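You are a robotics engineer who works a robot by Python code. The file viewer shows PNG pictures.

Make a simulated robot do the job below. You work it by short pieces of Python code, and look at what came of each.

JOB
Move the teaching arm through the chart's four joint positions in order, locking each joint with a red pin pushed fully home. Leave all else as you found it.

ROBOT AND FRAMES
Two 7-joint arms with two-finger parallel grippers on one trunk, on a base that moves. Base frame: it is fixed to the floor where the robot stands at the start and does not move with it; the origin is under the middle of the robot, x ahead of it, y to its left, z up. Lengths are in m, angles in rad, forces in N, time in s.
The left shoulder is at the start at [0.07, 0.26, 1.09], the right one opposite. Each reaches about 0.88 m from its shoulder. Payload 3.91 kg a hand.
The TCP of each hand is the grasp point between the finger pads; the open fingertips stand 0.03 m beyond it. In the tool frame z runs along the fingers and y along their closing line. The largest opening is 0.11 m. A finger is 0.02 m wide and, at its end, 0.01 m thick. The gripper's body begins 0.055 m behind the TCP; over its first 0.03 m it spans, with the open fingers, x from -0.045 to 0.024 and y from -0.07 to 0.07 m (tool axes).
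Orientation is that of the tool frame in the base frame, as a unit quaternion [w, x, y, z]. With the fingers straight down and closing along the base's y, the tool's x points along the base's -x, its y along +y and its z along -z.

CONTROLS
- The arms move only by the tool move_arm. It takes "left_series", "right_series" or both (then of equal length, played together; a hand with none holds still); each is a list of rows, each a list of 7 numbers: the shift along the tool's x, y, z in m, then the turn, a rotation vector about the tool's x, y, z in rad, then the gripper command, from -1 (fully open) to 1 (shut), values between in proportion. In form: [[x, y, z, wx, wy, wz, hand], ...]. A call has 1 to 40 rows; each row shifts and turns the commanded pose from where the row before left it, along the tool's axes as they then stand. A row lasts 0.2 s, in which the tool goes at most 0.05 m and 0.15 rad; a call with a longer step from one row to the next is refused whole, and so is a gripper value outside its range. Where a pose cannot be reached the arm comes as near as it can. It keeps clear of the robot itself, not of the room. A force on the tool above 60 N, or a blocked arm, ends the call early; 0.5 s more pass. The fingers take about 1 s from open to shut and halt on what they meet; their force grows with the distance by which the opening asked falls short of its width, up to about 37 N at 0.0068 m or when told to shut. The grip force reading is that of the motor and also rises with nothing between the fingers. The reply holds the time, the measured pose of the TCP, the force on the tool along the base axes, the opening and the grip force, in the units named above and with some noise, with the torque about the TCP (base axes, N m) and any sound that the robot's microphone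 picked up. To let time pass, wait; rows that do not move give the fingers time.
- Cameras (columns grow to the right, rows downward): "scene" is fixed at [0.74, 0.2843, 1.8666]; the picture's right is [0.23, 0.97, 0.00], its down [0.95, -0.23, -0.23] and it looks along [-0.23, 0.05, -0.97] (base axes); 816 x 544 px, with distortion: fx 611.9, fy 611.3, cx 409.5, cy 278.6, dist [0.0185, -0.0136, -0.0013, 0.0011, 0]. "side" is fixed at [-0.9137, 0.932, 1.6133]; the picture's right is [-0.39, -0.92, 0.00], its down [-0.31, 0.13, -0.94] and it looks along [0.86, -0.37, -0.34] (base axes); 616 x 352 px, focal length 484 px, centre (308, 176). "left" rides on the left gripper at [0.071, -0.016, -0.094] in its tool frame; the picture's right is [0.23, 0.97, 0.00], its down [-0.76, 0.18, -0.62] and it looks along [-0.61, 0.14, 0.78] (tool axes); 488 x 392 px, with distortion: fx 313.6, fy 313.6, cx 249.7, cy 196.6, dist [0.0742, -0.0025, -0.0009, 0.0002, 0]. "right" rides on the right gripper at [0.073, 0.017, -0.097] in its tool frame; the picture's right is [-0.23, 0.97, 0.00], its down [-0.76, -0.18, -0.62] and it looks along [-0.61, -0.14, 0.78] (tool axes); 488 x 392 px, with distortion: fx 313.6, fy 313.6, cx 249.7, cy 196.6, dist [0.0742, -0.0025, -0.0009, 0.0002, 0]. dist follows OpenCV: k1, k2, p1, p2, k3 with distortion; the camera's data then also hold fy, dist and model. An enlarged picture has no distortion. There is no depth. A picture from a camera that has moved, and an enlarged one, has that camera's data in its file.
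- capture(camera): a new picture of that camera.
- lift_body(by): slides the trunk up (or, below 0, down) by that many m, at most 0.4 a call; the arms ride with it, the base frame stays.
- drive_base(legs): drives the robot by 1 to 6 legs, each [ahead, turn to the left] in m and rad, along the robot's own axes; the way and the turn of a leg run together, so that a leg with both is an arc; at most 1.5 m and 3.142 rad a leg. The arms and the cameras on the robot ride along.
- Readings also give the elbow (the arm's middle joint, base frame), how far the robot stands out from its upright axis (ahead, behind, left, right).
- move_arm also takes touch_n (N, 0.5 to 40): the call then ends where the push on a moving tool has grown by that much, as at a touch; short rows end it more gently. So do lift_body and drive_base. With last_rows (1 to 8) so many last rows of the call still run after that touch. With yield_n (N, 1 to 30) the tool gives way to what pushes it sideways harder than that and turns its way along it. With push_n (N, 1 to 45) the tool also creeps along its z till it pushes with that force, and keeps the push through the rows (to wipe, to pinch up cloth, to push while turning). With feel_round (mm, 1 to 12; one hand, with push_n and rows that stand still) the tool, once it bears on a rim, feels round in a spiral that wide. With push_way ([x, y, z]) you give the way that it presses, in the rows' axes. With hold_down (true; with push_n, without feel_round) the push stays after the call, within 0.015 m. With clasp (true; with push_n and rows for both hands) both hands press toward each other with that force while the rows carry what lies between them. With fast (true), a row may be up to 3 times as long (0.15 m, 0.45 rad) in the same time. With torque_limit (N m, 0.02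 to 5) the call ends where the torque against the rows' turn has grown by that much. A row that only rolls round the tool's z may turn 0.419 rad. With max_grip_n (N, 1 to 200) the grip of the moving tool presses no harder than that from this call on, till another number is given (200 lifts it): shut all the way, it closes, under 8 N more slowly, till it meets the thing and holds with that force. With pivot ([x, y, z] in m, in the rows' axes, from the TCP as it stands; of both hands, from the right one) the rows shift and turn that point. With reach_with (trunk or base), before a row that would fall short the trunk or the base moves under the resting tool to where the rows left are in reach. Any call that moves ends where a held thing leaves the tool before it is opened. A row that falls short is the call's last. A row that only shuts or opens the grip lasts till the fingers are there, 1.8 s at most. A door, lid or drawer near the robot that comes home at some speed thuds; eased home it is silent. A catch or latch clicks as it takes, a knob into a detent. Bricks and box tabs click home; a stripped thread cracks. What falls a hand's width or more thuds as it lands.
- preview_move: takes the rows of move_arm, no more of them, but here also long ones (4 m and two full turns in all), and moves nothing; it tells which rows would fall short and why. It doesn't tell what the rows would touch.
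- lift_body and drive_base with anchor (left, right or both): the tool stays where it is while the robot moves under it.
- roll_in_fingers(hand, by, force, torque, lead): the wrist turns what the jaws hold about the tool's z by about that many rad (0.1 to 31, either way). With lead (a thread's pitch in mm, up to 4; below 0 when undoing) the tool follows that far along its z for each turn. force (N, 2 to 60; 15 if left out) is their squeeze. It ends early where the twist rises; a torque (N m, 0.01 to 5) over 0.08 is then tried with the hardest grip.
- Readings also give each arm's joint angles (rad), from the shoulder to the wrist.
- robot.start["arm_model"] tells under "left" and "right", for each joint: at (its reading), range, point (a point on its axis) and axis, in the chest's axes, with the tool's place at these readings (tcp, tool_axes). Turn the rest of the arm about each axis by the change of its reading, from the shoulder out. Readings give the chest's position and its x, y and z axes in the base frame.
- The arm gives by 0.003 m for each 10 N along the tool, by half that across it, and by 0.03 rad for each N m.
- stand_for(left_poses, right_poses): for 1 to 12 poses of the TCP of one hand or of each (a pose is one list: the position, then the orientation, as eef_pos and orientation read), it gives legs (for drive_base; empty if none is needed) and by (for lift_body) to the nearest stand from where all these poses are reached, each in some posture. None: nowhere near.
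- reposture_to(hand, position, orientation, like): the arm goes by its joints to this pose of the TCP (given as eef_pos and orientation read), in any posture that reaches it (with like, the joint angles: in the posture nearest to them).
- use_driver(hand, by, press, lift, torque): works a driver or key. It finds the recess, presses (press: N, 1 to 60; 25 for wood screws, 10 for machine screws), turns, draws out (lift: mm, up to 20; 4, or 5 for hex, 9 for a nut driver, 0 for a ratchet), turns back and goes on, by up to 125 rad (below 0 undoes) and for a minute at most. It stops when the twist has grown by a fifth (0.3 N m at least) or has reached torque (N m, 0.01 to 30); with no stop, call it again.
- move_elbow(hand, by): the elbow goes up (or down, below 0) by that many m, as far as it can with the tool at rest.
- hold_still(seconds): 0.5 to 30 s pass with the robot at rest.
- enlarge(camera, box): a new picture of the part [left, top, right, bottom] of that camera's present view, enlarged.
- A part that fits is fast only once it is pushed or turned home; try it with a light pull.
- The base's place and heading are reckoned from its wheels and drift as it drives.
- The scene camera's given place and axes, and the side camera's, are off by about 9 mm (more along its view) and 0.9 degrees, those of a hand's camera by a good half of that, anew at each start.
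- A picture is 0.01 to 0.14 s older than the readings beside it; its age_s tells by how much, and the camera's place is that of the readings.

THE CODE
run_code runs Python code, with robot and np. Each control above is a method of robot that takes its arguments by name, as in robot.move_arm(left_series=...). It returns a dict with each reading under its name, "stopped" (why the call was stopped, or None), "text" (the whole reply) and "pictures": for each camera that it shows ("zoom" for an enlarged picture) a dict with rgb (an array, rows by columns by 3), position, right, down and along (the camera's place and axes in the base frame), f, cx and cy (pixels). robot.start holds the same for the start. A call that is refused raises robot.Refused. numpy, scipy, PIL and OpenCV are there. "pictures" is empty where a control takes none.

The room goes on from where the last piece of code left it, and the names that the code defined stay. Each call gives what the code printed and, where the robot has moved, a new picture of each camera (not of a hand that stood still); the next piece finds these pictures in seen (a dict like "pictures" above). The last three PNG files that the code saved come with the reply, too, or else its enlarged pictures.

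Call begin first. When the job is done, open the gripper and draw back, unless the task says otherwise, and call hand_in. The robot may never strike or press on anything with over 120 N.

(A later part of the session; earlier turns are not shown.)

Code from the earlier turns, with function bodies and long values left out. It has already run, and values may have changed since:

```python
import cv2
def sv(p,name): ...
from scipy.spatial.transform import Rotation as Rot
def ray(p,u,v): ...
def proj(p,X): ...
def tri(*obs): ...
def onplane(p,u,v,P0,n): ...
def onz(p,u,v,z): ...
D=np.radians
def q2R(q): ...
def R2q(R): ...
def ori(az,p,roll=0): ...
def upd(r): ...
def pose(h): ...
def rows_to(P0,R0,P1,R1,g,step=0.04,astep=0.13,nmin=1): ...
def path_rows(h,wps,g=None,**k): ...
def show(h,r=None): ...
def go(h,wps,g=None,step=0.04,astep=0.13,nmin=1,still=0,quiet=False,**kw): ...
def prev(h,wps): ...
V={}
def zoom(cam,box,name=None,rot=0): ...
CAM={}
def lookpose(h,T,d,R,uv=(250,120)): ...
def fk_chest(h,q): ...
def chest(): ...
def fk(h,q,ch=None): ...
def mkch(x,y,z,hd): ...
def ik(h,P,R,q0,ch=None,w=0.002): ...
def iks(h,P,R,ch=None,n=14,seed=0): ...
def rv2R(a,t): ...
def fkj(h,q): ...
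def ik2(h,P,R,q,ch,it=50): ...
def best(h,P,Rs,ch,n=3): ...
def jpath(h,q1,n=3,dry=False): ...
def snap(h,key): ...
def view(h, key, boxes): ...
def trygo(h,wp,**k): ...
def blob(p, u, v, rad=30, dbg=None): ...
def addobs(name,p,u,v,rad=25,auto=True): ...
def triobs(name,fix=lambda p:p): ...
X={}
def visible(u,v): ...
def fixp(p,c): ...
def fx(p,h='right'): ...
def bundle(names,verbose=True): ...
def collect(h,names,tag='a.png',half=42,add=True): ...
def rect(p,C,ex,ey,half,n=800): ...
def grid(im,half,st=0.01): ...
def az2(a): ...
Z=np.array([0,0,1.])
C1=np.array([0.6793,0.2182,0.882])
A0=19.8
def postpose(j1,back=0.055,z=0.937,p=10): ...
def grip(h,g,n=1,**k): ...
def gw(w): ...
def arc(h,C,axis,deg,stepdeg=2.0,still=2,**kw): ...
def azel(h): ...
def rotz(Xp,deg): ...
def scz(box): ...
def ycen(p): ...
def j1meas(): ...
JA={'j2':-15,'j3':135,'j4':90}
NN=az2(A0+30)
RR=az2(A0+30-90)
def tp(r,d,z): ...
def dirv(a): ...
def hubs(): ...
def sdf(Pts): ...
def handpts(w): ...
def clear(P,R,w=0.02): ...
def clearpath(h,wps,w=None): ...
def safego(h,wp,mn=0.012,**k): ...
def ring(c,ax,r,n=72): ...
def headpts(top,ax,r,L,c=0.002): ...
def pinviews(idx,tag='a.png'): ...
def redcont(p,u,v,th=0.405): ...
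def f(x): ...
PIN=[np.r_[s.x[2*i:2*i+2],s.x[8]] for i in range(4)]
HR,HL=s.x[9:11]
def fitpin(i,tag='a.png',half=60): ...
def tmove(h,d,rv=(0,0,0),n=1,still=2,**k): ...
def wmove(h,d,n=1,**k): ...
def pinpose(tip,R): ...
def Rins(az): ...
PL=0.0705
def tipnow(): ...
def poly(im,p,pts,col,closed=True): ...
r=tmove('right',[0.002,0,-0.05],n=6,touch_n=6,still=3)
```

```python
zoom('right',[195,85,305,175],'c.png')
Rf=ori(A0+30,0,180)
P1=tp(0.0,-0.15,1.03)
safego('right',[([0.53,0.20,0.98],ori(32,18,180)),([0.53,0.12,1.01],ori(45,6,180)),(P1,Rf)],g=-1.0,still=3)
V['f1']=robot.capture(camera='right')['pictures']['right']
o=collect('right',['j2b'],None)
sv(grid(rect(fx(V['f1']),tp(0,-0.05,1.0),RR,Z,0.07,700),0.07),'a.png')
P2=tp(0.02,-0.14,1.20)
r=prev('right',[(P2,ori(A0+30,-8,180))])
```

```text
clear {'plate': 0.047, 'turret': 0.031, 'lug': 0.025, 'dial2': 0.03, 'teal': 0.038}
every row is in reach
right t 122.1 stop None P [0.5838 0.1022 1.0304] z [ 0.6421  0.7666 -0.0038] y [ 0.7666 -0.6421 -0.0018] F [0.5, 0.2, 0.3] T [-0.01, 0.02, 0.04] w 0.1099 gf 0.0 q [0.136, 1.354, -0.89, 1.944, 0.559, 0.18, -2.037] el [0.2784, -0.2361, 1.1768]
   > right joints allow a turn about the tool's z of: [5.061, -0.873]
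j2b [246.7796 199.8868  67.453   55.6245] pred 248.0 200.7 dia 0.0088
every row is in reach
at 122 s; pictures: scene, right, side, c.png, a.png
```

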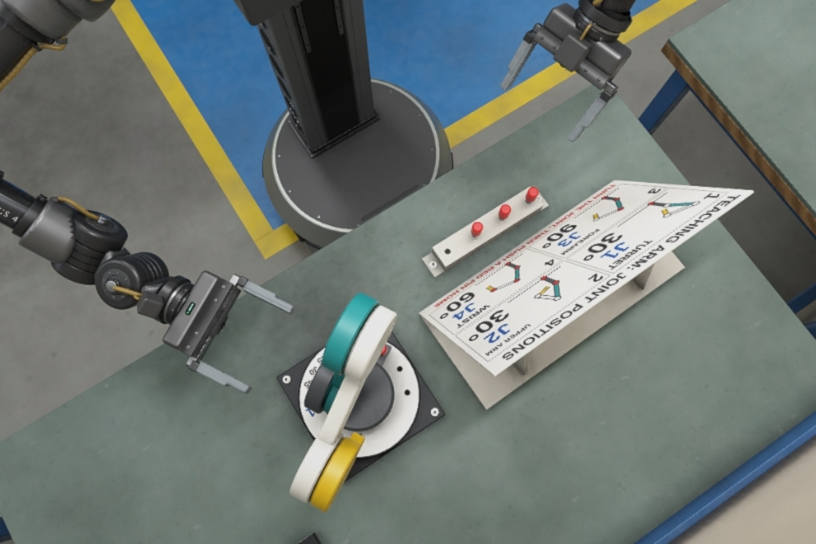

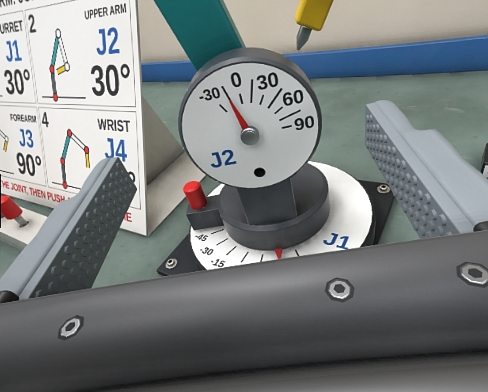

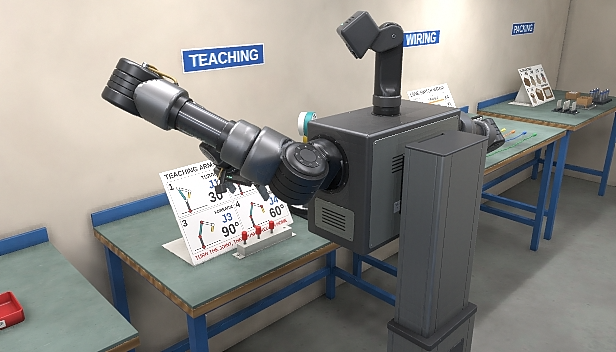

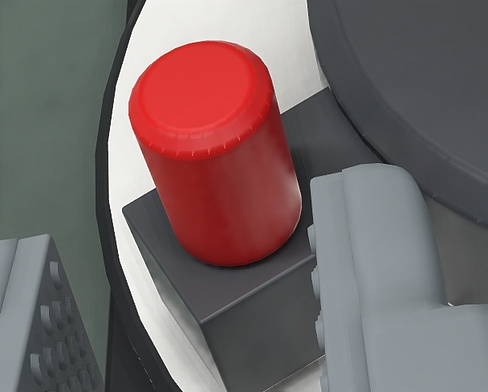

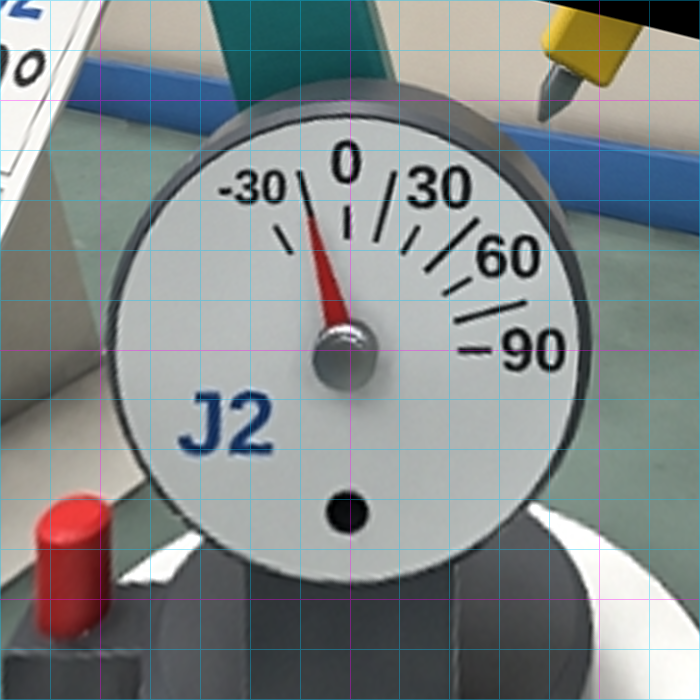

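```python
h2,h3,h4,tip=hubs()
q=h3-0.033*dirv(-15);X['j3a']=tp(q[0],-0.026,q[1]);q=h4-0.033*dirv(120);X['j4a']=tp(q[0],-0.001,q[1])
safego('right',[(P2,ori(A0+30,-8,180))],still=3)
V['f2']=robot.capture(camera='right')['pictures']['right']
o=collect('right',['j3a','j4a'],'a.png')
sv(grid(rect(fx(V['f2']),tp(0.02,-0.026,1.13),RR,Z,0.14,900),0.14),'b.png')
```

```text
clear {}
every row is in reach
right t 123.7 stop None P [0.6059 0.0998 1.1999] z [0.639  0.7564 0.1401] y [ 0.7642 -0.645  -0.0034] F [-0.2, 0.1, -1.1] T [0.01, 0.02, 0.0] w 0.1099 gf 0.0 q [0.257, 1.562, -0.73, 2.101, 0.538, 0.08, -1.799] el [0.2799, -0.2509, 1.2624]
   > right joints allow a turn about the tool's z of: [4.712, -1.047]
j3a [206.9813 138.4747  67.2512  40.7141] pred 245.5 198.3 dia 0.0093
j4a [255.1796 221.1125   2.5628   2.2189] pred 249.5 196.6 dia 0.0004
at 124 s; pictures: scene, right, side, a.png, b.png
```

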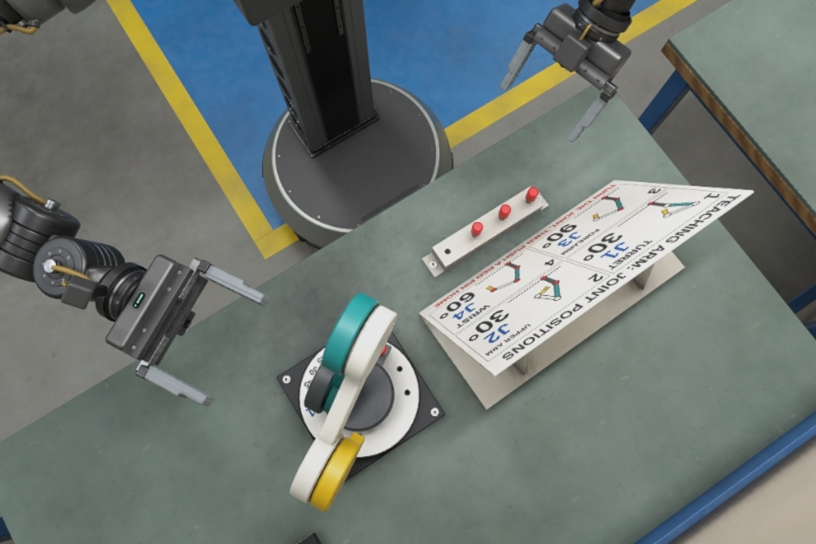

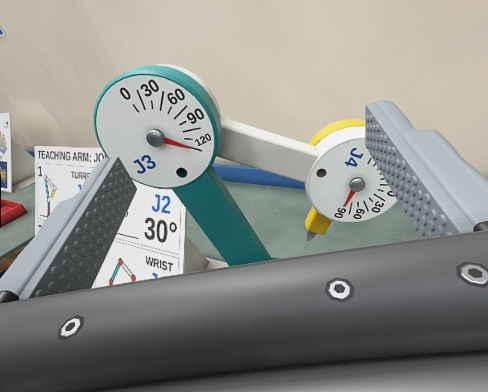

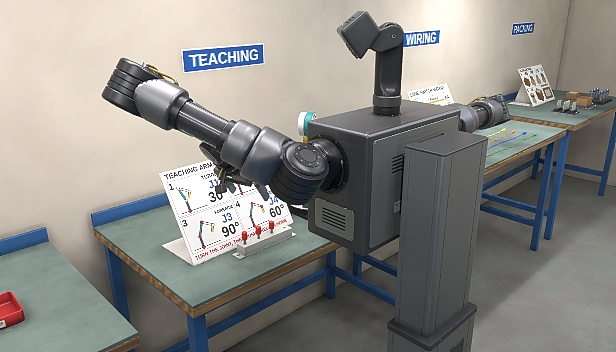

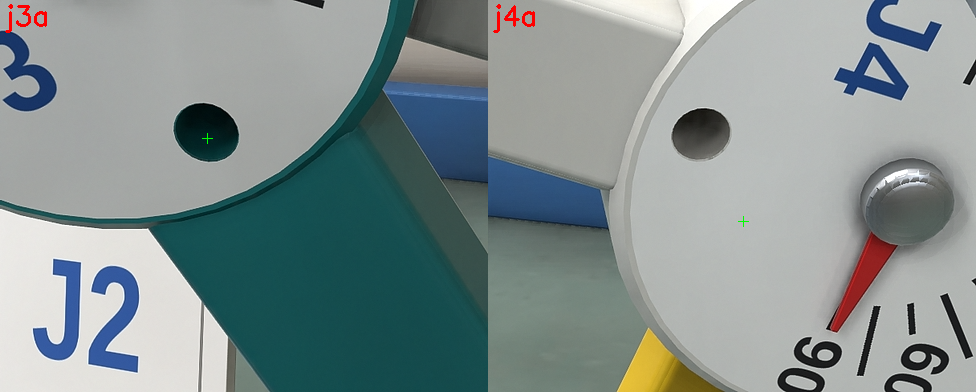

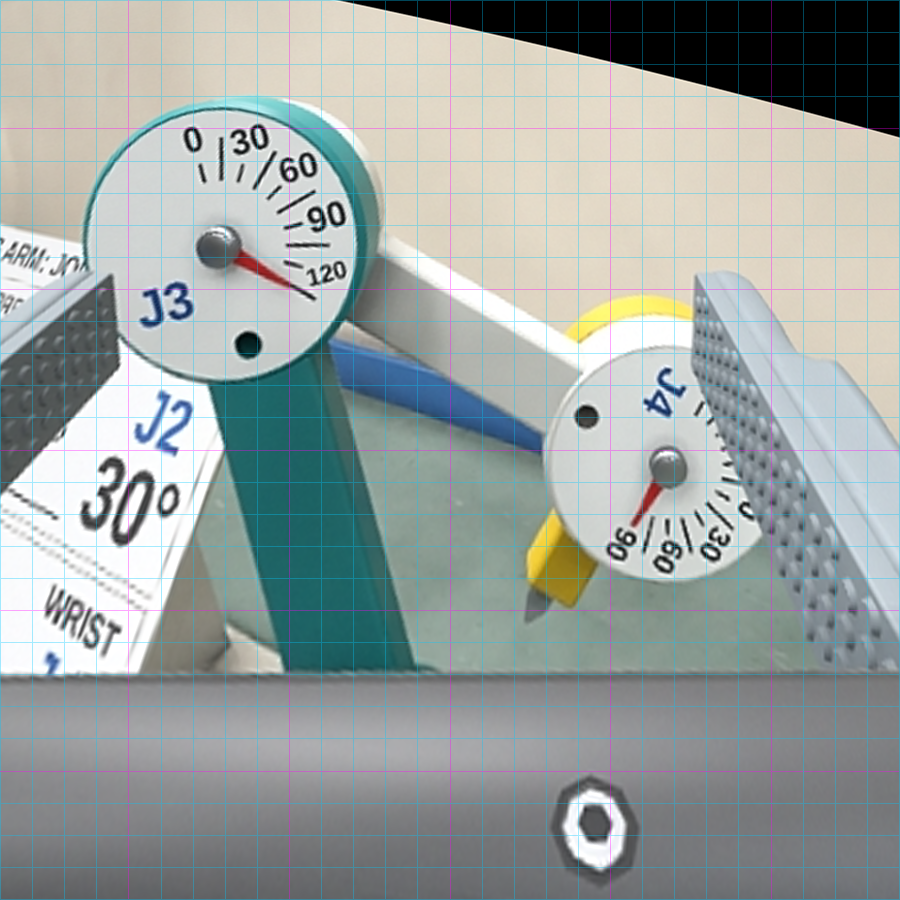

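```python
L2=0.2
p=fx(V['f2'])
def rz(Xp): return np.array([(Xp-C1)@RR,Xp[2]])
z3,b3=o['j3a'];print('j3 hole',rz(onplane(fx(z3),206,132,tp(0,-0.026,1),NN)))
print('j4 hole',rz(onplane(p,321,173,tp(0,-0.001,1),NN)),'j4 hub',rz(onplane(p,358,184,tp(0,-0.007,1),NN)),'tip',rz(onplane(p,307,240,tp(0,0.036,1),NN)),hubs())
H2=tp(-0.0005,-0.015,1.0)
def linkpose(H,ang,rho,dtip,roll=None):
    q=rz(H)+rho*dirv(ang);return tp(q[0],dtip-0.03,q[1]),ori(A0+30,0,180+ang if roll is None else roll)
Pk,Rk=linkpose(H2,-15,0.11,-0.006)
wp=[(Pk-0.07*NN,Rk)]
prev('right',wp+[(Pk,Rk)]+[linkpose(H2,a,0.11,-0.006) for a in (0,15,30)])
safego('right',wp,g=gw(0.06),still=2)
clearpath('right',[(Pk,Rk)])
go('right',[(Pk,Rk)],step=0.012,touch_n=5,still=2)
```

```text
j3 hole [-0.0426  1.1623]
j4 hole [0.065  1.1265] j4 hub [0.0932 1.113 ] tip [0.0443 1.0261] (array([0., 1.]), array([-0.0518,  1.1932]), array([0.0955, 1.1082]), array([0.0505, 1.0302]))
every row is in reach
clear {}
every row is in reach
right t 125.0 stop None P [0.5856 0.1554 1.1049] z [0.6478 0.7618 0.0004] y [ 0.7356 -0.6257  0.2598] F [0.6, 0.4, -0.2] T [0.0, 0.01, 0.03] w 0.0602 gf 0.0 q [0.304, 1.368, -0.846, 2.143, 0.393, -0.068, -2.283] el [0.293, -0.2295, 1.188]
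   > right joints allow a turn about the tool's z of: [5.236, -0.698]
clear {'dial2': 0.043, 'teal': 0.011, 'white': 0.013, 'yellow': 0.049}
right t 128.6 stop None P [0.6339 0.2094 1.1065] z [ 0.6503  0.7596 -0.0004] y [ 0.7337 -0.628   0.2592] F [-0.3, -0.2, -0.2] T [-0.02, 0.0, -0.02] w 0.0602 gf 0.1 q [0.496, 1.161, -0.826, 2.018, 0.169, -0.138, -2.285] el [0.3309, -0.1867, 1.1375]
   > right joints allow a turn about the tool's z of: [5.411, -0.698]
at 129 s; pictures: scene, right, side
```

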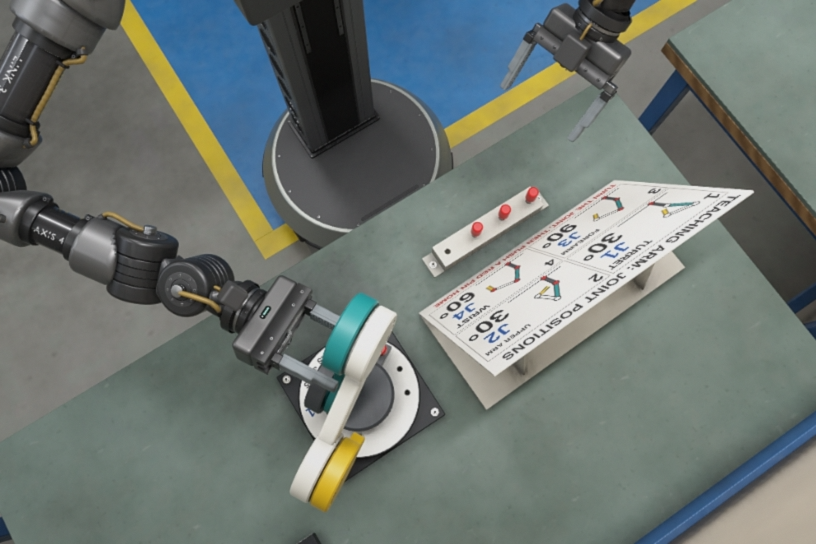

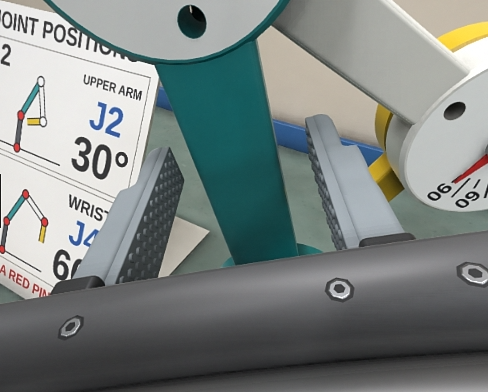

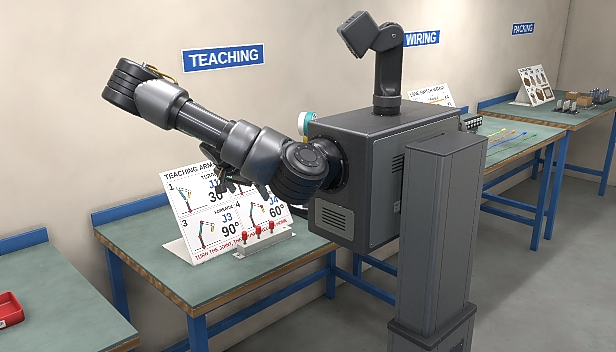

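```python
def jang(H):
    P,R=pose('right');q=rz(P+0.022*R[:,2])-rz(H);x=R[:,0]
    return round(float(np.degrees(np.arctan2(q[0],q[1]))),2),round(float(np.hypot(*q)),4),round(float(np.degrees(np.arctan2(x@RR,x[2]))),2),round(float((P-C1)@NN),4)
grip('right',1.0,n=2);s0=jang(H2);print(s0)
for d in (8,18):
    r=arc('right',H2,NN,d,touch_n=30);print(jang(H2))
    if r['stopped']: break
else:
    r=arc('right',H2,NN,s0[0]+44.5-jang(H2)[0],stepdeg=1.5,touch_n=30);print(jang(H2))
```

```text
right t 129.6 stop None P [0.6343 0.2086 1.1075] z [ 0.6484  0.7613 -0.0008] y [ 0.7354 -0.6261  0.2591] F [-1.8, 1.0, 0.1] T [0.0, 0.0, 0.05] w 0.0361 gf 37.0 q [0.494, 1.159, -0.826, 2.018, 0.169, -0.138, -2.286] el [0.3339, -0.1873, 1.1356]
   > right joints allow a turn about the tool's z of: [5.411, -0.698]
(-14.4, 0.111, -15.02, -0.0364)
right t 131.0 stop None P [0.6444 0.2015 1.1097] z [ 0.6466  0.7628 -0.0002] y [ 0.7552 -0.6401  0.1414] F [-7.2, 3.4, -4.2] T [-0.25, -0.49, -0.09] w 0.0357 gf 37.1 q [0.499, 1.166, -0.808, 1.983, 0.15, -0.101, -2.143] el [0.3327, -0.1887, 1.1392]
   > right joints allow a turn about the tool's z of: [5.236, -0.873]
(-7.96, 0.1108, -8.13, -0.0353)
right t 133.4 stop None P [0.6705 0.1775 1.1079] z [0.6491 0.7607 0.0009] y [ 0.7492 -0.6392 -0.1734] F [-5.9, 3.2, -0.6] T [-0.35, -0.37, -0.12] w 0.0357 gf 36.5 q [0.503, 1.169, -0.764, 1.876, 0.105, 0.002, -1.794] el [0.3343, -0.1879, 1.1424]
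   > right joints allow a turn about the tool's z of: [5.061, -1.222]
(10.58, 0.1098, 9.99, -0.0368)
right t 136.8 stop None P [0.6973 0.1551 1.0962] z [ 0.6414  0.7672 -0.0028] y [ 0.6672 -0.5596 -0.4916] F [-5.5, 3.0, 2.1] T [-0.28, -0.26, -0.11] w 0.0357 gf 37.1 q [0.499, 1.143, -0.719, 1.74, 0.054, 0.127, -1.457] el [0.3352, -0.1837, 1.1366]
   > right joints allow a turn about the tool's z of: [4.887, -1.571]
(29.71, 0.1107, 29.45, -0.0366)
at 137 s; pictures: scene, right, side
```

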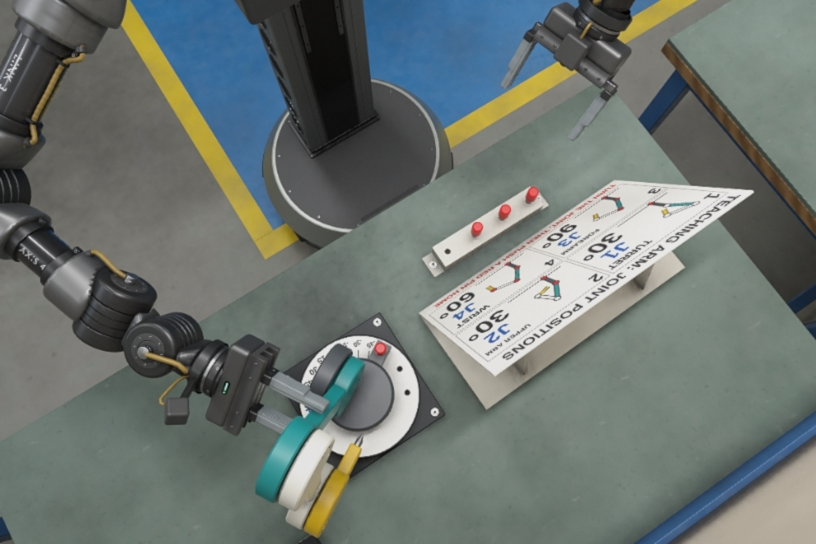

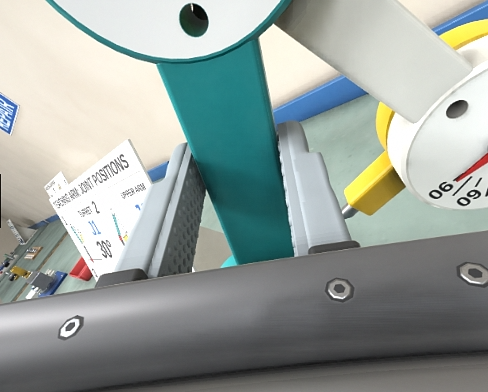

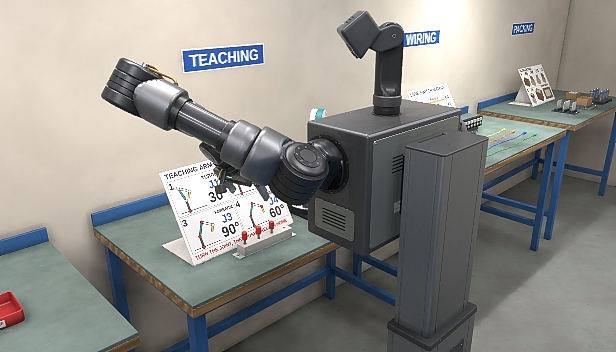

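```python
def nudge(H,dl,still=3):
    P,R=pose('right');rv=R.T@NN*D(dl);sh=R.T@np.cross(NN*D(dl),P-H);tmove('right',sh,rv,n=2,still=still);print(jang(H))
nudge(H2,0.7)
grip('right',gw(0.06),n=2);print(jang(H2))
JA['j2']=30
tmove('right',[0,0,-0.08],n=4)
def dialview(Hc,dface,ang0,tag,half=0.05):
    # flatten the dial, turned so that direction ang0 (clockwise from up) points up
    p=fx(robot.capture(camera='right')['pictures']['right']);q=rz(Hc);Cc=tp(q[0],dface,q[1]);u,v=proj(p,Cc)[0];s=half*313/np.linalg.norm(Cc-p['position'])*1.1
    u0=np.clip(u-s*1.25,0,488-2.5*s);v0=np.clip(v-s,0,392-2*s);z=fx(zoom('right',[u0,v0,u0+2.5*s,v0+2*s]))
    up=RR*np.sin(D(ang0))+Z*np.cos(D(ang0));rt=RR*np.cos(D(ang0))-Z*np.sin(D(ang0))
    sv(grid(rect(z,Cc,rt,up,half,800),half),tag);return z
R=ori(A0+30,-25,180);P=lookpose('right',tp(0,-0.05,0.985),0.2,R,(250,130));print(P,clear(P,R,0.06))
```

```text
right t 137.9 stop None P [0.6991 0.1542 1.0951] z [ 0.6417  0.767  -0.0045] y [ 0.661  -0.556  -0.5038] F [-5.1, 3.7, 0.9] T [-0.28, -0.2, -0.08] w 0.0357 gf 37.1 q [0.497, 1.143, -0.716, 1.735, 0.052, 0.133, -1.442] el [0.3342, -0.1831, 1.1356]
   > right joints allow a turn about the tool's z of: [4.887, -1.571]
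(30.89, 0.1107, 30.25, -0.0361)
right t 139.1 stop None P [0.699  0.1536 1.095 ] z [ 0.6417  0.767  -0.0045] y [ 0.661  -0.556  -0.5038] F [-0.2, -0.8, -0.4] T [-0.01, 0.01, 0.0] w 0.0597 gf 0.0 q [0.496, 1.143, -0.716, 1.735, 0.052, 0.134, -1.443] el [0.3353, -0.1865, 1.1376]
   > right joints allow a turn about the tool's z of: [4.887, -1.571]
(31.05, 0.1108, 30.25, -0.0366)
right t 140.6 stop None P [0.6488 0.0915 1.0938] z [ 0.6441  0.765  -0.0005] y [ 0.6553 -0.5521 -0.5155] F [1.2, 0.6, 0.0] T [0.01, -0.04, -0.02] w 0.0597 gf 0.1 q [0.241, 1.354, -0.675, 1.848, 0.29, 0.204, -1.354] el [0.2894, -0.2315, 1.1874]
   > right joints allow a turn about the tool's z of: [4.538, -1.571]
[0.5961 0.117  0.9621] {'table': -0.03315167297388873, 'plate': 0.06945400961681292, 'turret': 0.0715895961859239, 'lug': 0.10345523603176184, 'dial2': 0.04855605480134525, 'teal': 0.07355605480134525, 'white': 0.11921074207227624, 'yellow': 0.12426240392338855, 'chart': 0.1911713626368563, 'rack': 0.2535074082491992}
at 141 s; pictures: scene, right, side
```

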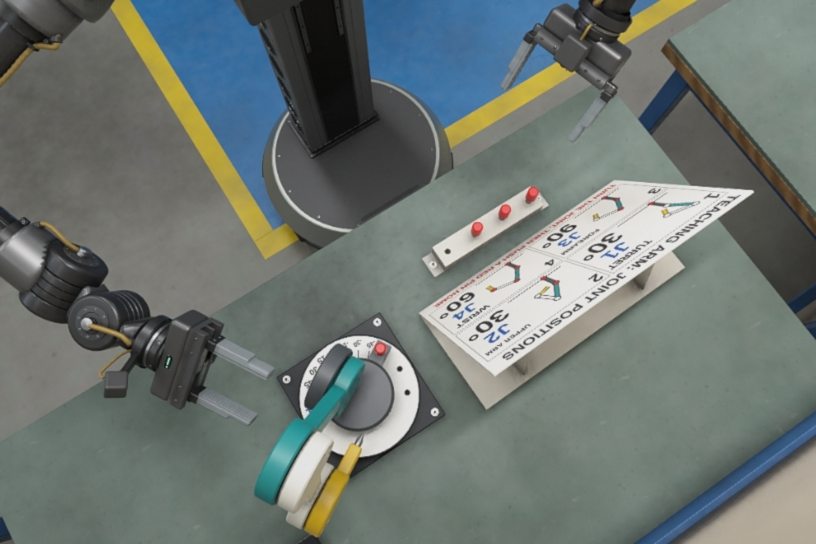

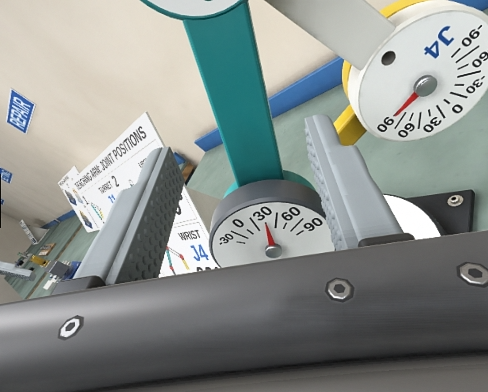

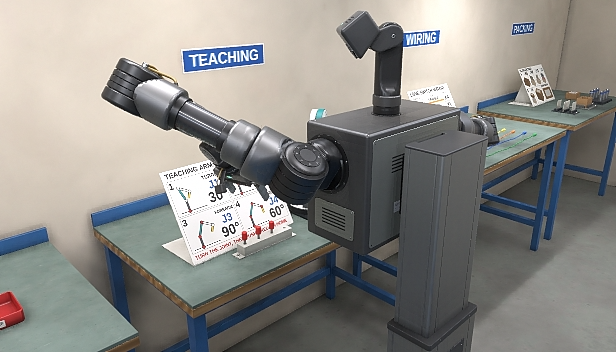

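```python
def readpose(Hc,dface,ang,rho=0.02,back=0.075,roll=None):
    R=ori(A0+30,0,180+ang if roll is None else roll);q=rz(Hc)+rho*dirv(ang)
    return tp(q[0],dface-back,q[1])-0.0225*R[:,1],R
P,R=readpose(H2,-0.05,30,0.01,0.08)
safego('right',[(P,R)],g=-1.0,still=3)
z=dialview(H2,-0.05,30,'a.png')
o=collect('right',['j2b'],'b.png')
```

```text
clear {'dial2': 0.043}
every row is in reach
right t 141.9 stop None P [0.5843 0.1293 1.02  ] z [ 0.6453  0.7639 -0.0064] y [ 0.6584 -0.5603 -0.5026] F [1.4, -0.2, -0.2] T [0.01, -0.01, 0.03] w 0.1099 gf 0.1 q [0.079, 1.258, -0.757, 1.955, 0.445, 0.136, -1.583] el [0.2725, -0.2273, 1.1461]
   > right joints allow a turn about the tool's z of: [4.712, -1.396]
j2b [243.1116 189.9872  82.6657  68.0813] pred 245.1 201.6 dia 0.0094
at 142 s; pictures: scene, right, side, a.png, b.png
```

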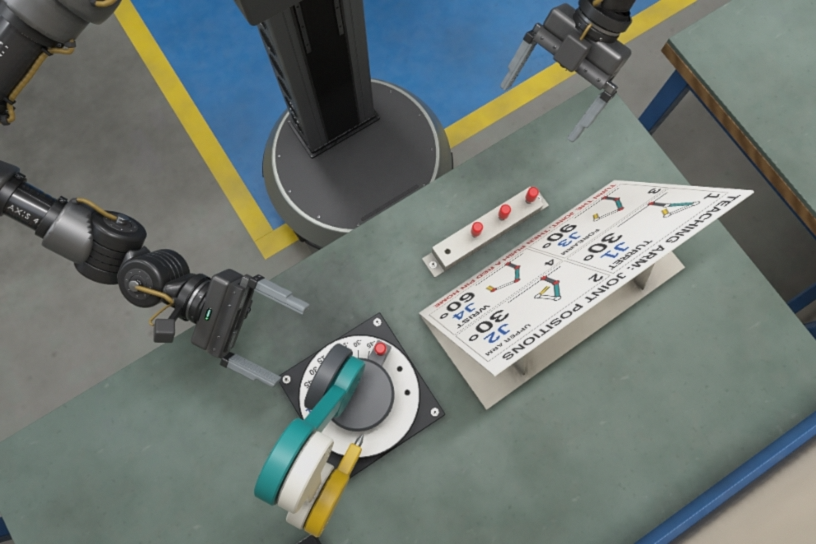

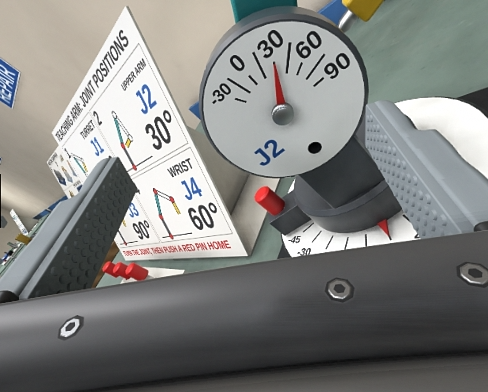

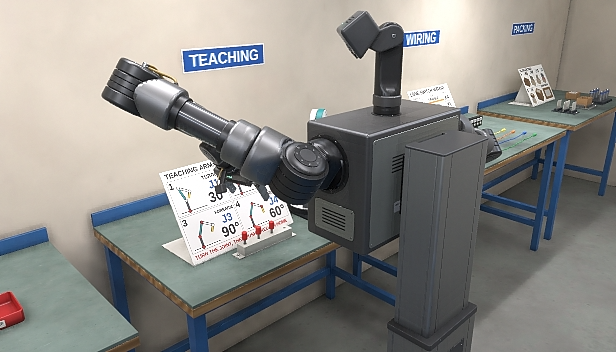

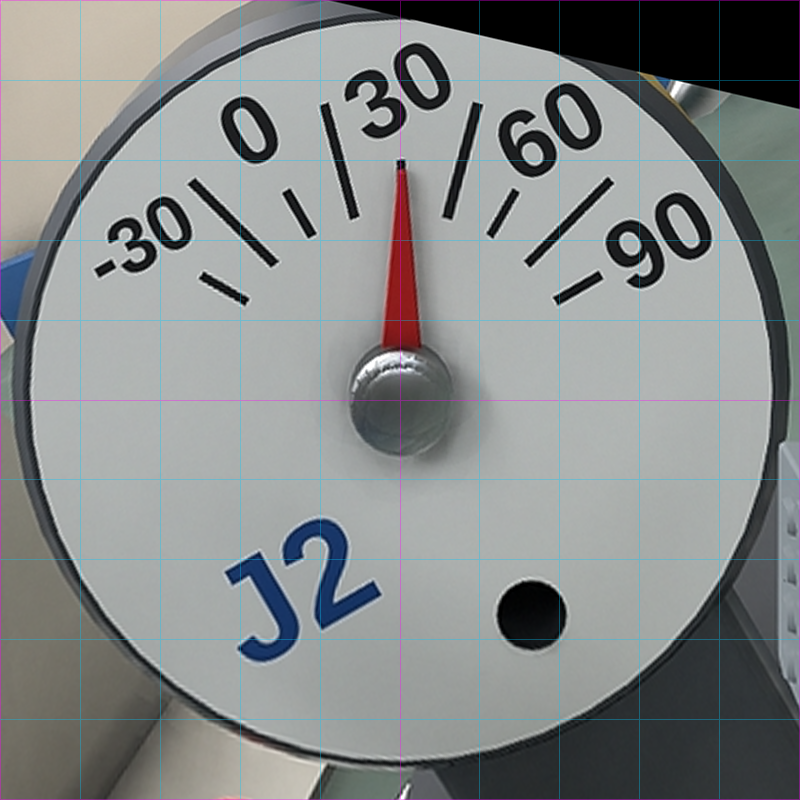

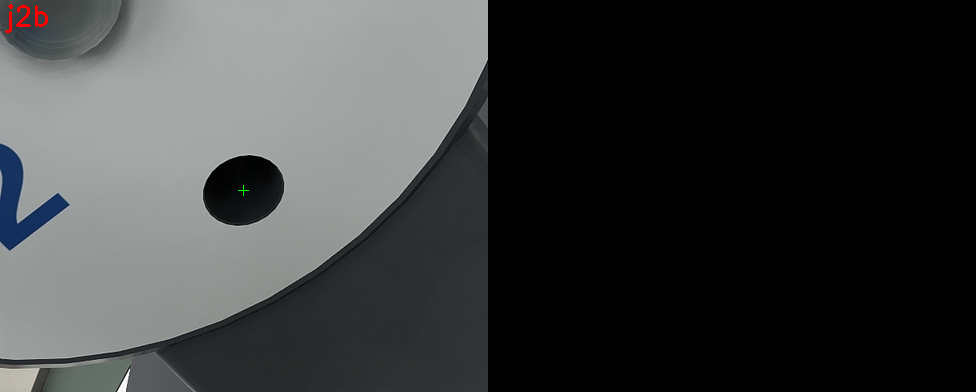

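```python
safego('left',[(np.array([0.27,0.68,1.14]),ori(-58,55,0))])
Rd=ori(100,90,180)
wp=[([0.53,0.12,1.03],ori(50,10,185)),([0.48,0.28,1.04],ori(65,45,180)),(PIN[1]+[0,0,0.075],Rd)]
safego('right',wp,g=gw(0.042),still=3)
dx=fitpin(1)
```

```text
clear {}
every row is in reach
left t 144.0 stop None P [0.2701 0.6807 1.1387] z [ 0.3072 -0.4867 -0.8178] y [ 0.8445  0.5355 -0.0015] F [0.6, -0.3, 0.0] T [0.01, -0.01, 0.01] w 0.1101 gf 0.1 q [-0.691, 2.108, 0.696, 2.389, -0.592, 0.265, 1.592] el [-0.0068, 0.937, 1.4267]
   > left joints allow a turn about the tool's z of: [4.538, -1.396]
clear {'dial2': 0.04, 'chart': 0.046}
every row is in reach
right t 148.7 stop None P [0.4676 0.464  1.0039] z [ 0.0039  0.0046 -1.    ] y [0.9853 0.1705 0.0046] F [-0.6, -0.5, -0.3] T [0.0, 0.0, 0.0] w 0.0422 gf 0.1 q [1.674, 0.052, -1.775, 1.534, -1.372, 0.106, -1.494] el [0.4811, 0.2339, 1.3097]
   > right joints allow a turn about the tool's z of: [4.538, -1.571]
pin shift [-0.0004  0.0008 -0.    ] rms mm 0.05179015768193167
at 149 s; pictures: scene, right, left, side, a.png
```

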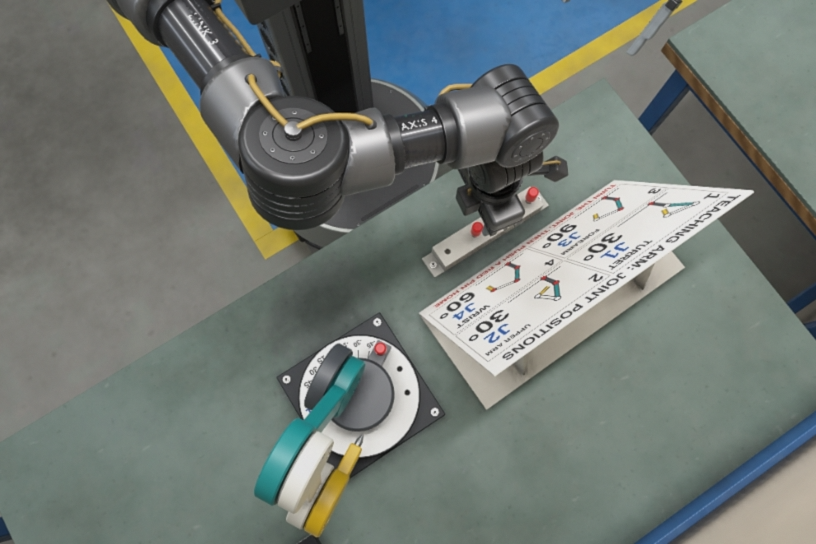

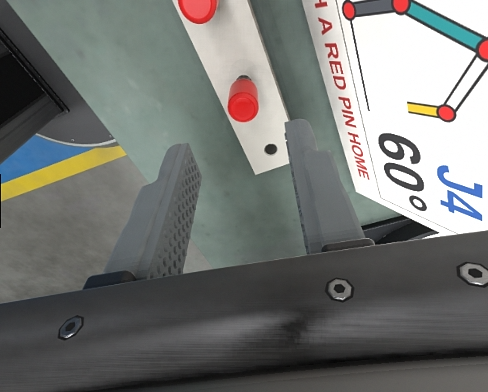

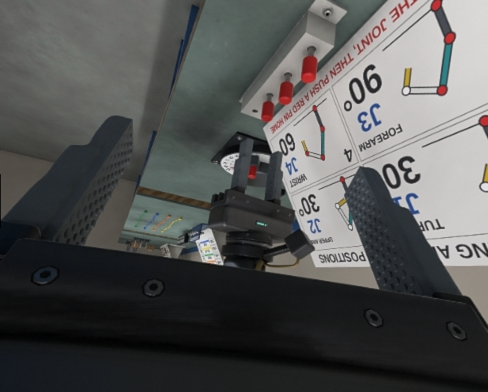

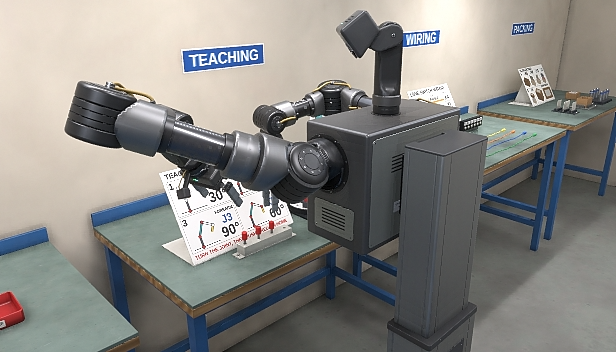

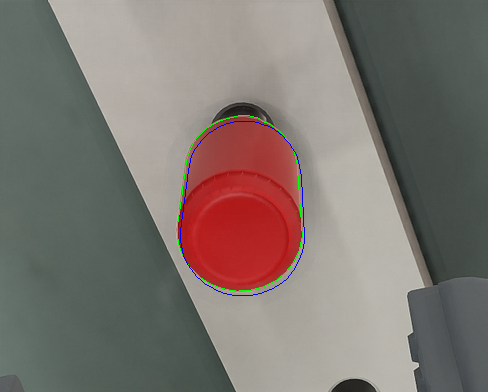

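```python
Tg=PIN[1]+dx+[0,0,0.011]
clearpath('right',[(Tg,Rd)])
go('right',[(Tg+[0,0,0.025],Rd)],step=0.02,still=1,quiet=True)
go('right',[(Tg,Rd)],step=0.008,touch_n=5,still=3)
dx=fitpin(1,half=75)
P,R=pose('right');print('pin top in tool',R.T@(PIN[1]+dx-P))
```

```text
clear {'chart': 0.043, 'rack': 0.014}
right t 151.4 stop None P [0.4679 0.4652 0.9406] z [ 0.0018 -0.0041 -1.    ] y [0.9841 0.1776 0.001 ] F [0.2, 0.3, 0.4] T [0.0, 0.0, -0.05] w 0.0422 gf 0.1 q [1.641, 0.009, -1.963, 1.489, -1.189, 0.101, -1.499] el [0.4757, 0.2473, 1.2917]
   > right joints allow a turn about the tool's z of: [4.538, -1.745]
pin shift [0.0007 0.0015 0.0004] rms mm 0.05255341541666184
pin top in tool [0.0015 0.0015 0.0118]
at 151 s; pictures: scene, right, side, a.png
```

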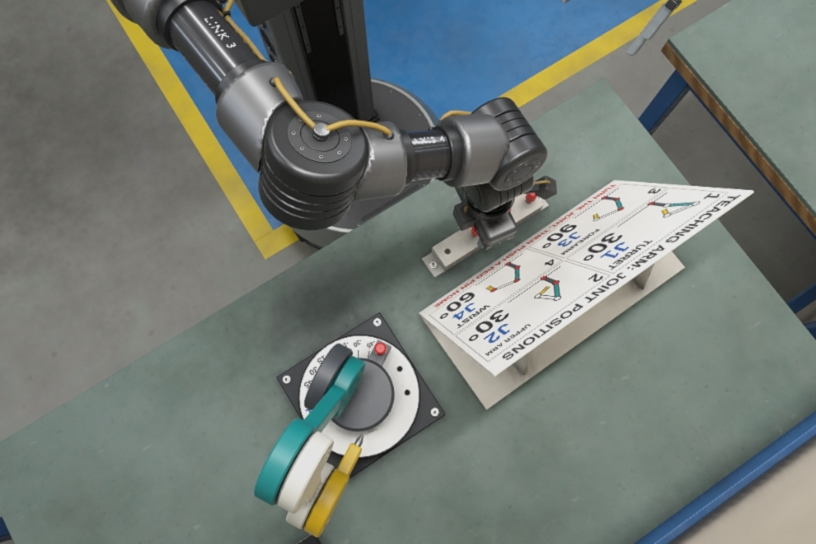

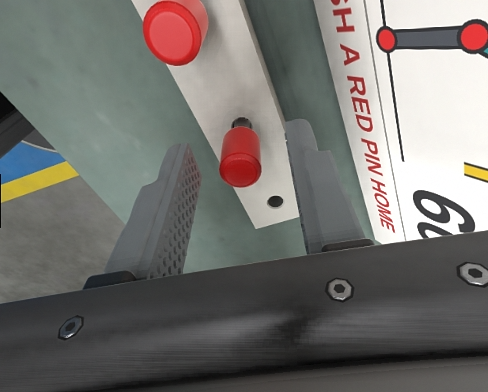

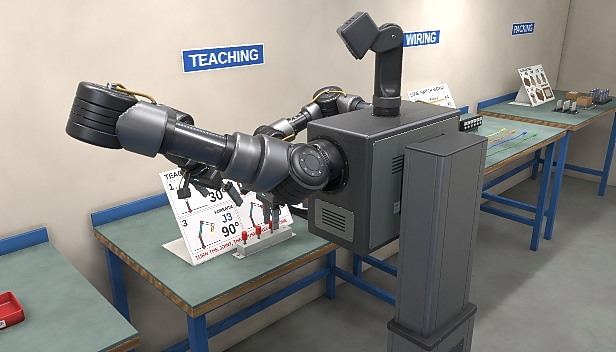

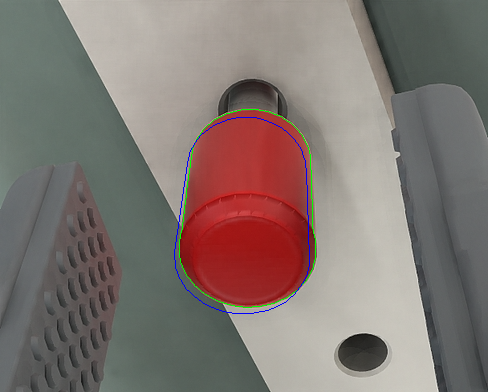

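```python
tmove('right',[0.0015,0.0013,0.001],still=3)
dx=fitpin(1,half=75);P,R=pose('right');print('pin top in tool',R.T@(PIN[1]+dx-P))
grip('right',1.0,n=2,max_grip_n=20)
grip('right',1.0,n=2,max_grip_n=200)
Pgr,Rgr=pose('right')
HOLD={'top':Rgr.T@(PIN[1]+dx-Pgr),'ax':Rgr.T@(-Z)};print(HOLD)
r=wmove('right',[0,0,0.05],n=7,touch_n=10)
if not r['stopped']: wmove('right',[-0.015,-0.02,0.04],n=2)
def showhold(tag='a.png',extra=None,box=[175,60,315,210]):
    zr=fx(zoom('right',box));c,Rc=CAM['right']
    # tool pose from the camera data of this very picture
    Rz=np.stack([zr['right'],zr['down'],zr['along']],1);R=Rz@CAMF[1].T;P=zr['position']-R@CAMF[0]
    top=P+R@HOLD['top'];ax=R@HOLD['ax'];im=cv2.resize(zr['rgb'],None,fx=2,fy=2,interpolation=cv2.INTER_CUBIC)
    z2=dict(zr);z2['f']=zr['f']*2;z2['cx']=zr['cx']*2+.5;z2['cy']=zr['cy']*2+.5
    poly(im,z2,ring(top+0.002*ax,ax,HR),(0,255,0));poly(im,z2,ring(top+(HL-0.002)*ax,ax,HR),(0,255,0));poly(im,z2,ring(top+(PL-0.008)*ax,ax,0.004),(0,255,255));poly(im,z2,ring(top+PL*ax,ax,0.0015),(0,255,255))
    if extra is not None: poly(im,z2,ring(extra,NN,0.0045),(255,255,0))
    sv(im,tag);return z2,P,R
# camera mount in the tool frame, averaged over many readings, with my correction
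cs=[];Rs=[]
for i in range(4):
    r=upd(robot.hold_still(seconds=0.5));p=fx(robot.capture(camera='right')['pictures']['right']);P,R=pose('right')
    cs.append(R.T@(p['position']-P));Rs.append(R.T@np.stack([p['right'],p['down'],p['along']],1))
CAMF=(np.mean(cs,0),Rot.from_matrix(Rs).mean().as_matrix());print(CAMF,np.std(cs,0))
z2,P,R=showhold()
```

```text
right t 152.3 stop None P [0.4678 0.4669 0.9386] z [ 0.0018 -0.0041 -1.    ] y [0.9841 0.1776 0.001 ] F [0.7, -0.2, -1.0] T [0.0, 0.0, 0.01] w 0.0422 gf 0.0 q [1.637, 0.005, -1.965, 1.48, -1.189, 0.101, -1.503] el [0.4747, 0.249, 1.2902]
   > right joints allow a turn about the tool's z of: [4.538, -1.745]
pin shift [ 0.0006  0.0015 -0.0001] rms mm 0.04724405192871076
pin top in tool [-0.0001  0.0012  0.0103]
right t 154.1 stop None P [0.4679 0.467  0.9382] z [ 0.0002 -0.0028 -1.    ] y [ 0.9854  0.1705 -0.0002] F [0.0, -0.7, 1.0] T [0.0, 0.0, -0.01] w 0.0167 gf 18.3 q [1.635, 0.007, -1.963, 1.484, -1.187, 0.098, -1.494] el [0.4744, 0.247, 1.2904]
   > right joints allow a turn about the tool's z of: [4.538, -1.745]
right t 154.6 stop None P [0.4679 0.4671 0.9382] z [ 0.0002 -0.0028 -1.    ] y [ 0.9854  0.1705 -0.0002] F [-0.7, -0.3, -0.2] T [-0.02, 0.03, -0.01] w 0.0165 gf 37.4 q [1.635, 0.007, -1.963, 1.482, -1.187, 0.098, -1.494] el [0.4731, 0.2466, 1.2891]
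   > right joints allow a turn about the tool's z of: [4.538, -1.745]
{'top': array([-0.0003,  0.0011,  0.0099]), 'ax': array([0.0028, 0.0002, 1.    ])}
right t 157.1 stop None P [0.4691 0.4662 0.9889] z [ 0.0002 -0.0028 -1.    ] y [ 0.9854  0.1705 -0.0002] F [0.1, -0.5, -0.8] T [-0.04, -0.01, 0.02] w 0.0165 gf 36.8 q [1.723, 0.028, -1.909, 1.536, -1.244, 0.162, -1.466] el [0.4769, 0.2413, 1.3222]
   > right joints allow a turn about the tool's z of: [4.538, -1.745]
right t 158.2 stop None P [0.4548 0.4476 1.0283] z [ 0.0002 -0.0028 -1.    ] y [ 0.9854  0.1705 -0.0002] F [-0.9, -0.6, -0.3] T [-0.01, 0.03, -0.02] w 0.0165 gf 37.3 q [1.827, 0.075, -1.911, 1.693, -1.223, 0.216, -1.363] el [0.4719, 0.2194, 1.3661]
   > right joints allow a turn about the tool's z of: [4.363, -1.745]
(array([ 0.0726,  0.0213, -0.0951]), array([[-0.2208, -0.7599, -0.6114],
       [ 0.9753, -0.1708, -0.1399],
       [ 0.0019, -0.6272,  0.7788]])) [0. 0. 0.]
at 160 s; pictures: scene, right, side, a.png
```

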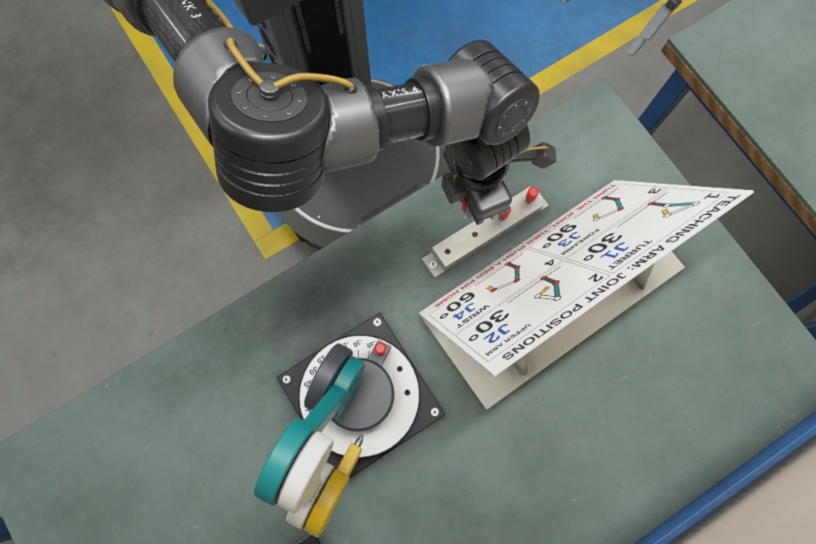

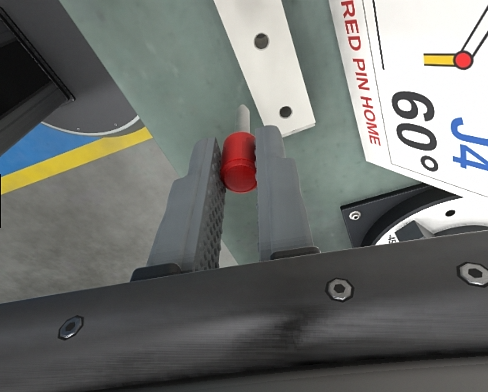

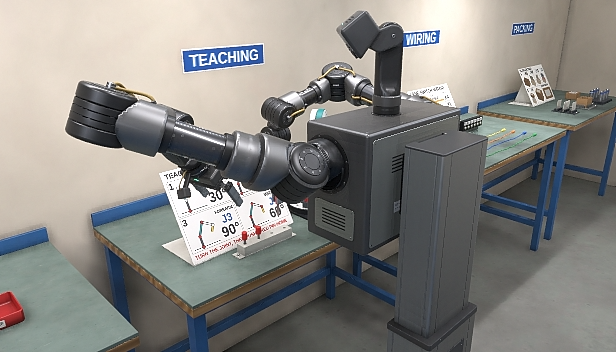

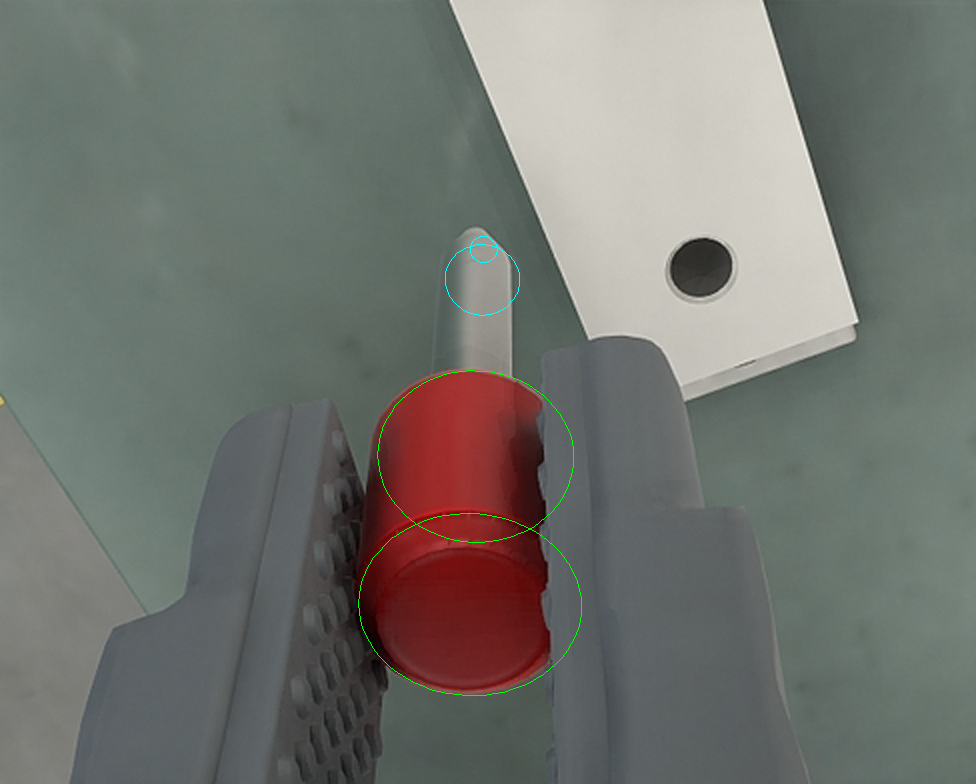

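```python
HOLD['top'][1]=0.0004;PL=0.072
_hp=handpts
WITHPIN=[True]
def handpts(w):
    p=_hp(w)
    if WITHPIN[0]: p=np.vstack([p,[[0,0,z,0.004] for z in (0.045,0.06,0.078)]])
    return p
Rf=ori(A0+30,0,180)
HJ=X['j2b'].copy()
wp=[([0.47,0.28,1.06],ori(65,45,180)),([0.52,0.11,1.02],ori(52,12,180)),(pinpose(HJ-0.032*NN,Rf),Rf)]
safego('right',wp,still=3)
def holerel(name,tag='a.png',dface=None):
    # hole against the held pin, both from one picture; returns tool-frame offset of hole from the pin's axis, and gap
    p=fx(robot.capture(camera='right')['pictures']['right']);u,v=proj(p,X[name])[0]
    z=fx(zoom('right',[u-50,v-30,u+50,v+50]));uu,vv=proj(z,X[name])[0];rad=0.009*z['f']/np.linalg.norm(X[name]-z['position'])
    b=blob(z,uu,vv,rad)
    Rz=np.stack([z['right'],z['down'],z['along']],1);R=Rz@CAMF[1].T;P=z['position']-R@CAMF[0]
    top=P+R@HOLD['top'];ax=R@HOLD['ax'];tip=top+PL*ax;im=z['rgb'].copy()
    poly(im,z,ring(top+(PL-0.008)*ax,ax,0.004),(0,255,255));poly(im,z,ring(tip,ax,0.0015),(0,255,255))
    out=None
    if b is not None:
        Hh=onplane(z,b[0],b[1],X[name],NN);poly(im,z,ring(Hh,NN,0.0045),(255,255,0));d=Hh-tip
        print('blob',b,'hole',Hh,'vs model',Hh-X[name],'| hole-tip: right %.4f up %.4f gap %.4f'%(d@RR,d[2],d@NN),'axis r,z',round(ax@RR,4),round(ax[2],4));out=d
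    sv(im,tag);return out,z,b
d,z,b=holerel('j2b')
```

```text
clear {'dial2': 0.032}
every row is in reach
right t 164.3 stop None P [0.5718 0.0927 0.9658] z [ 0.646   0.7633 -0.0033] y [ 0.7633 -0.646  -0.0031] F [0.2, 0.0, -0.2] T [-0.02, -0.01, -0.01] w 0.0165 gf 36.6 q [0.866, 1.272, -2.005, 1.773, 1.011, 0.192, -1.948] el [0.3324, -0.2038, 1.1757]
   > right joints allow a turn about the tool's z of: [4.887, -1.047]
blob [241.3964 152.5975  65.231   64.2236] hole [0.6459 0.1801 0.9667] vs model [-0.0006  0.0005 -0.0007] | hole-tip: right -0.0002 up 0.0030 gap 0.0330 axis r,z -0.0014 -0.003
at 164 s; pictures: scene, right, side, a.png
```

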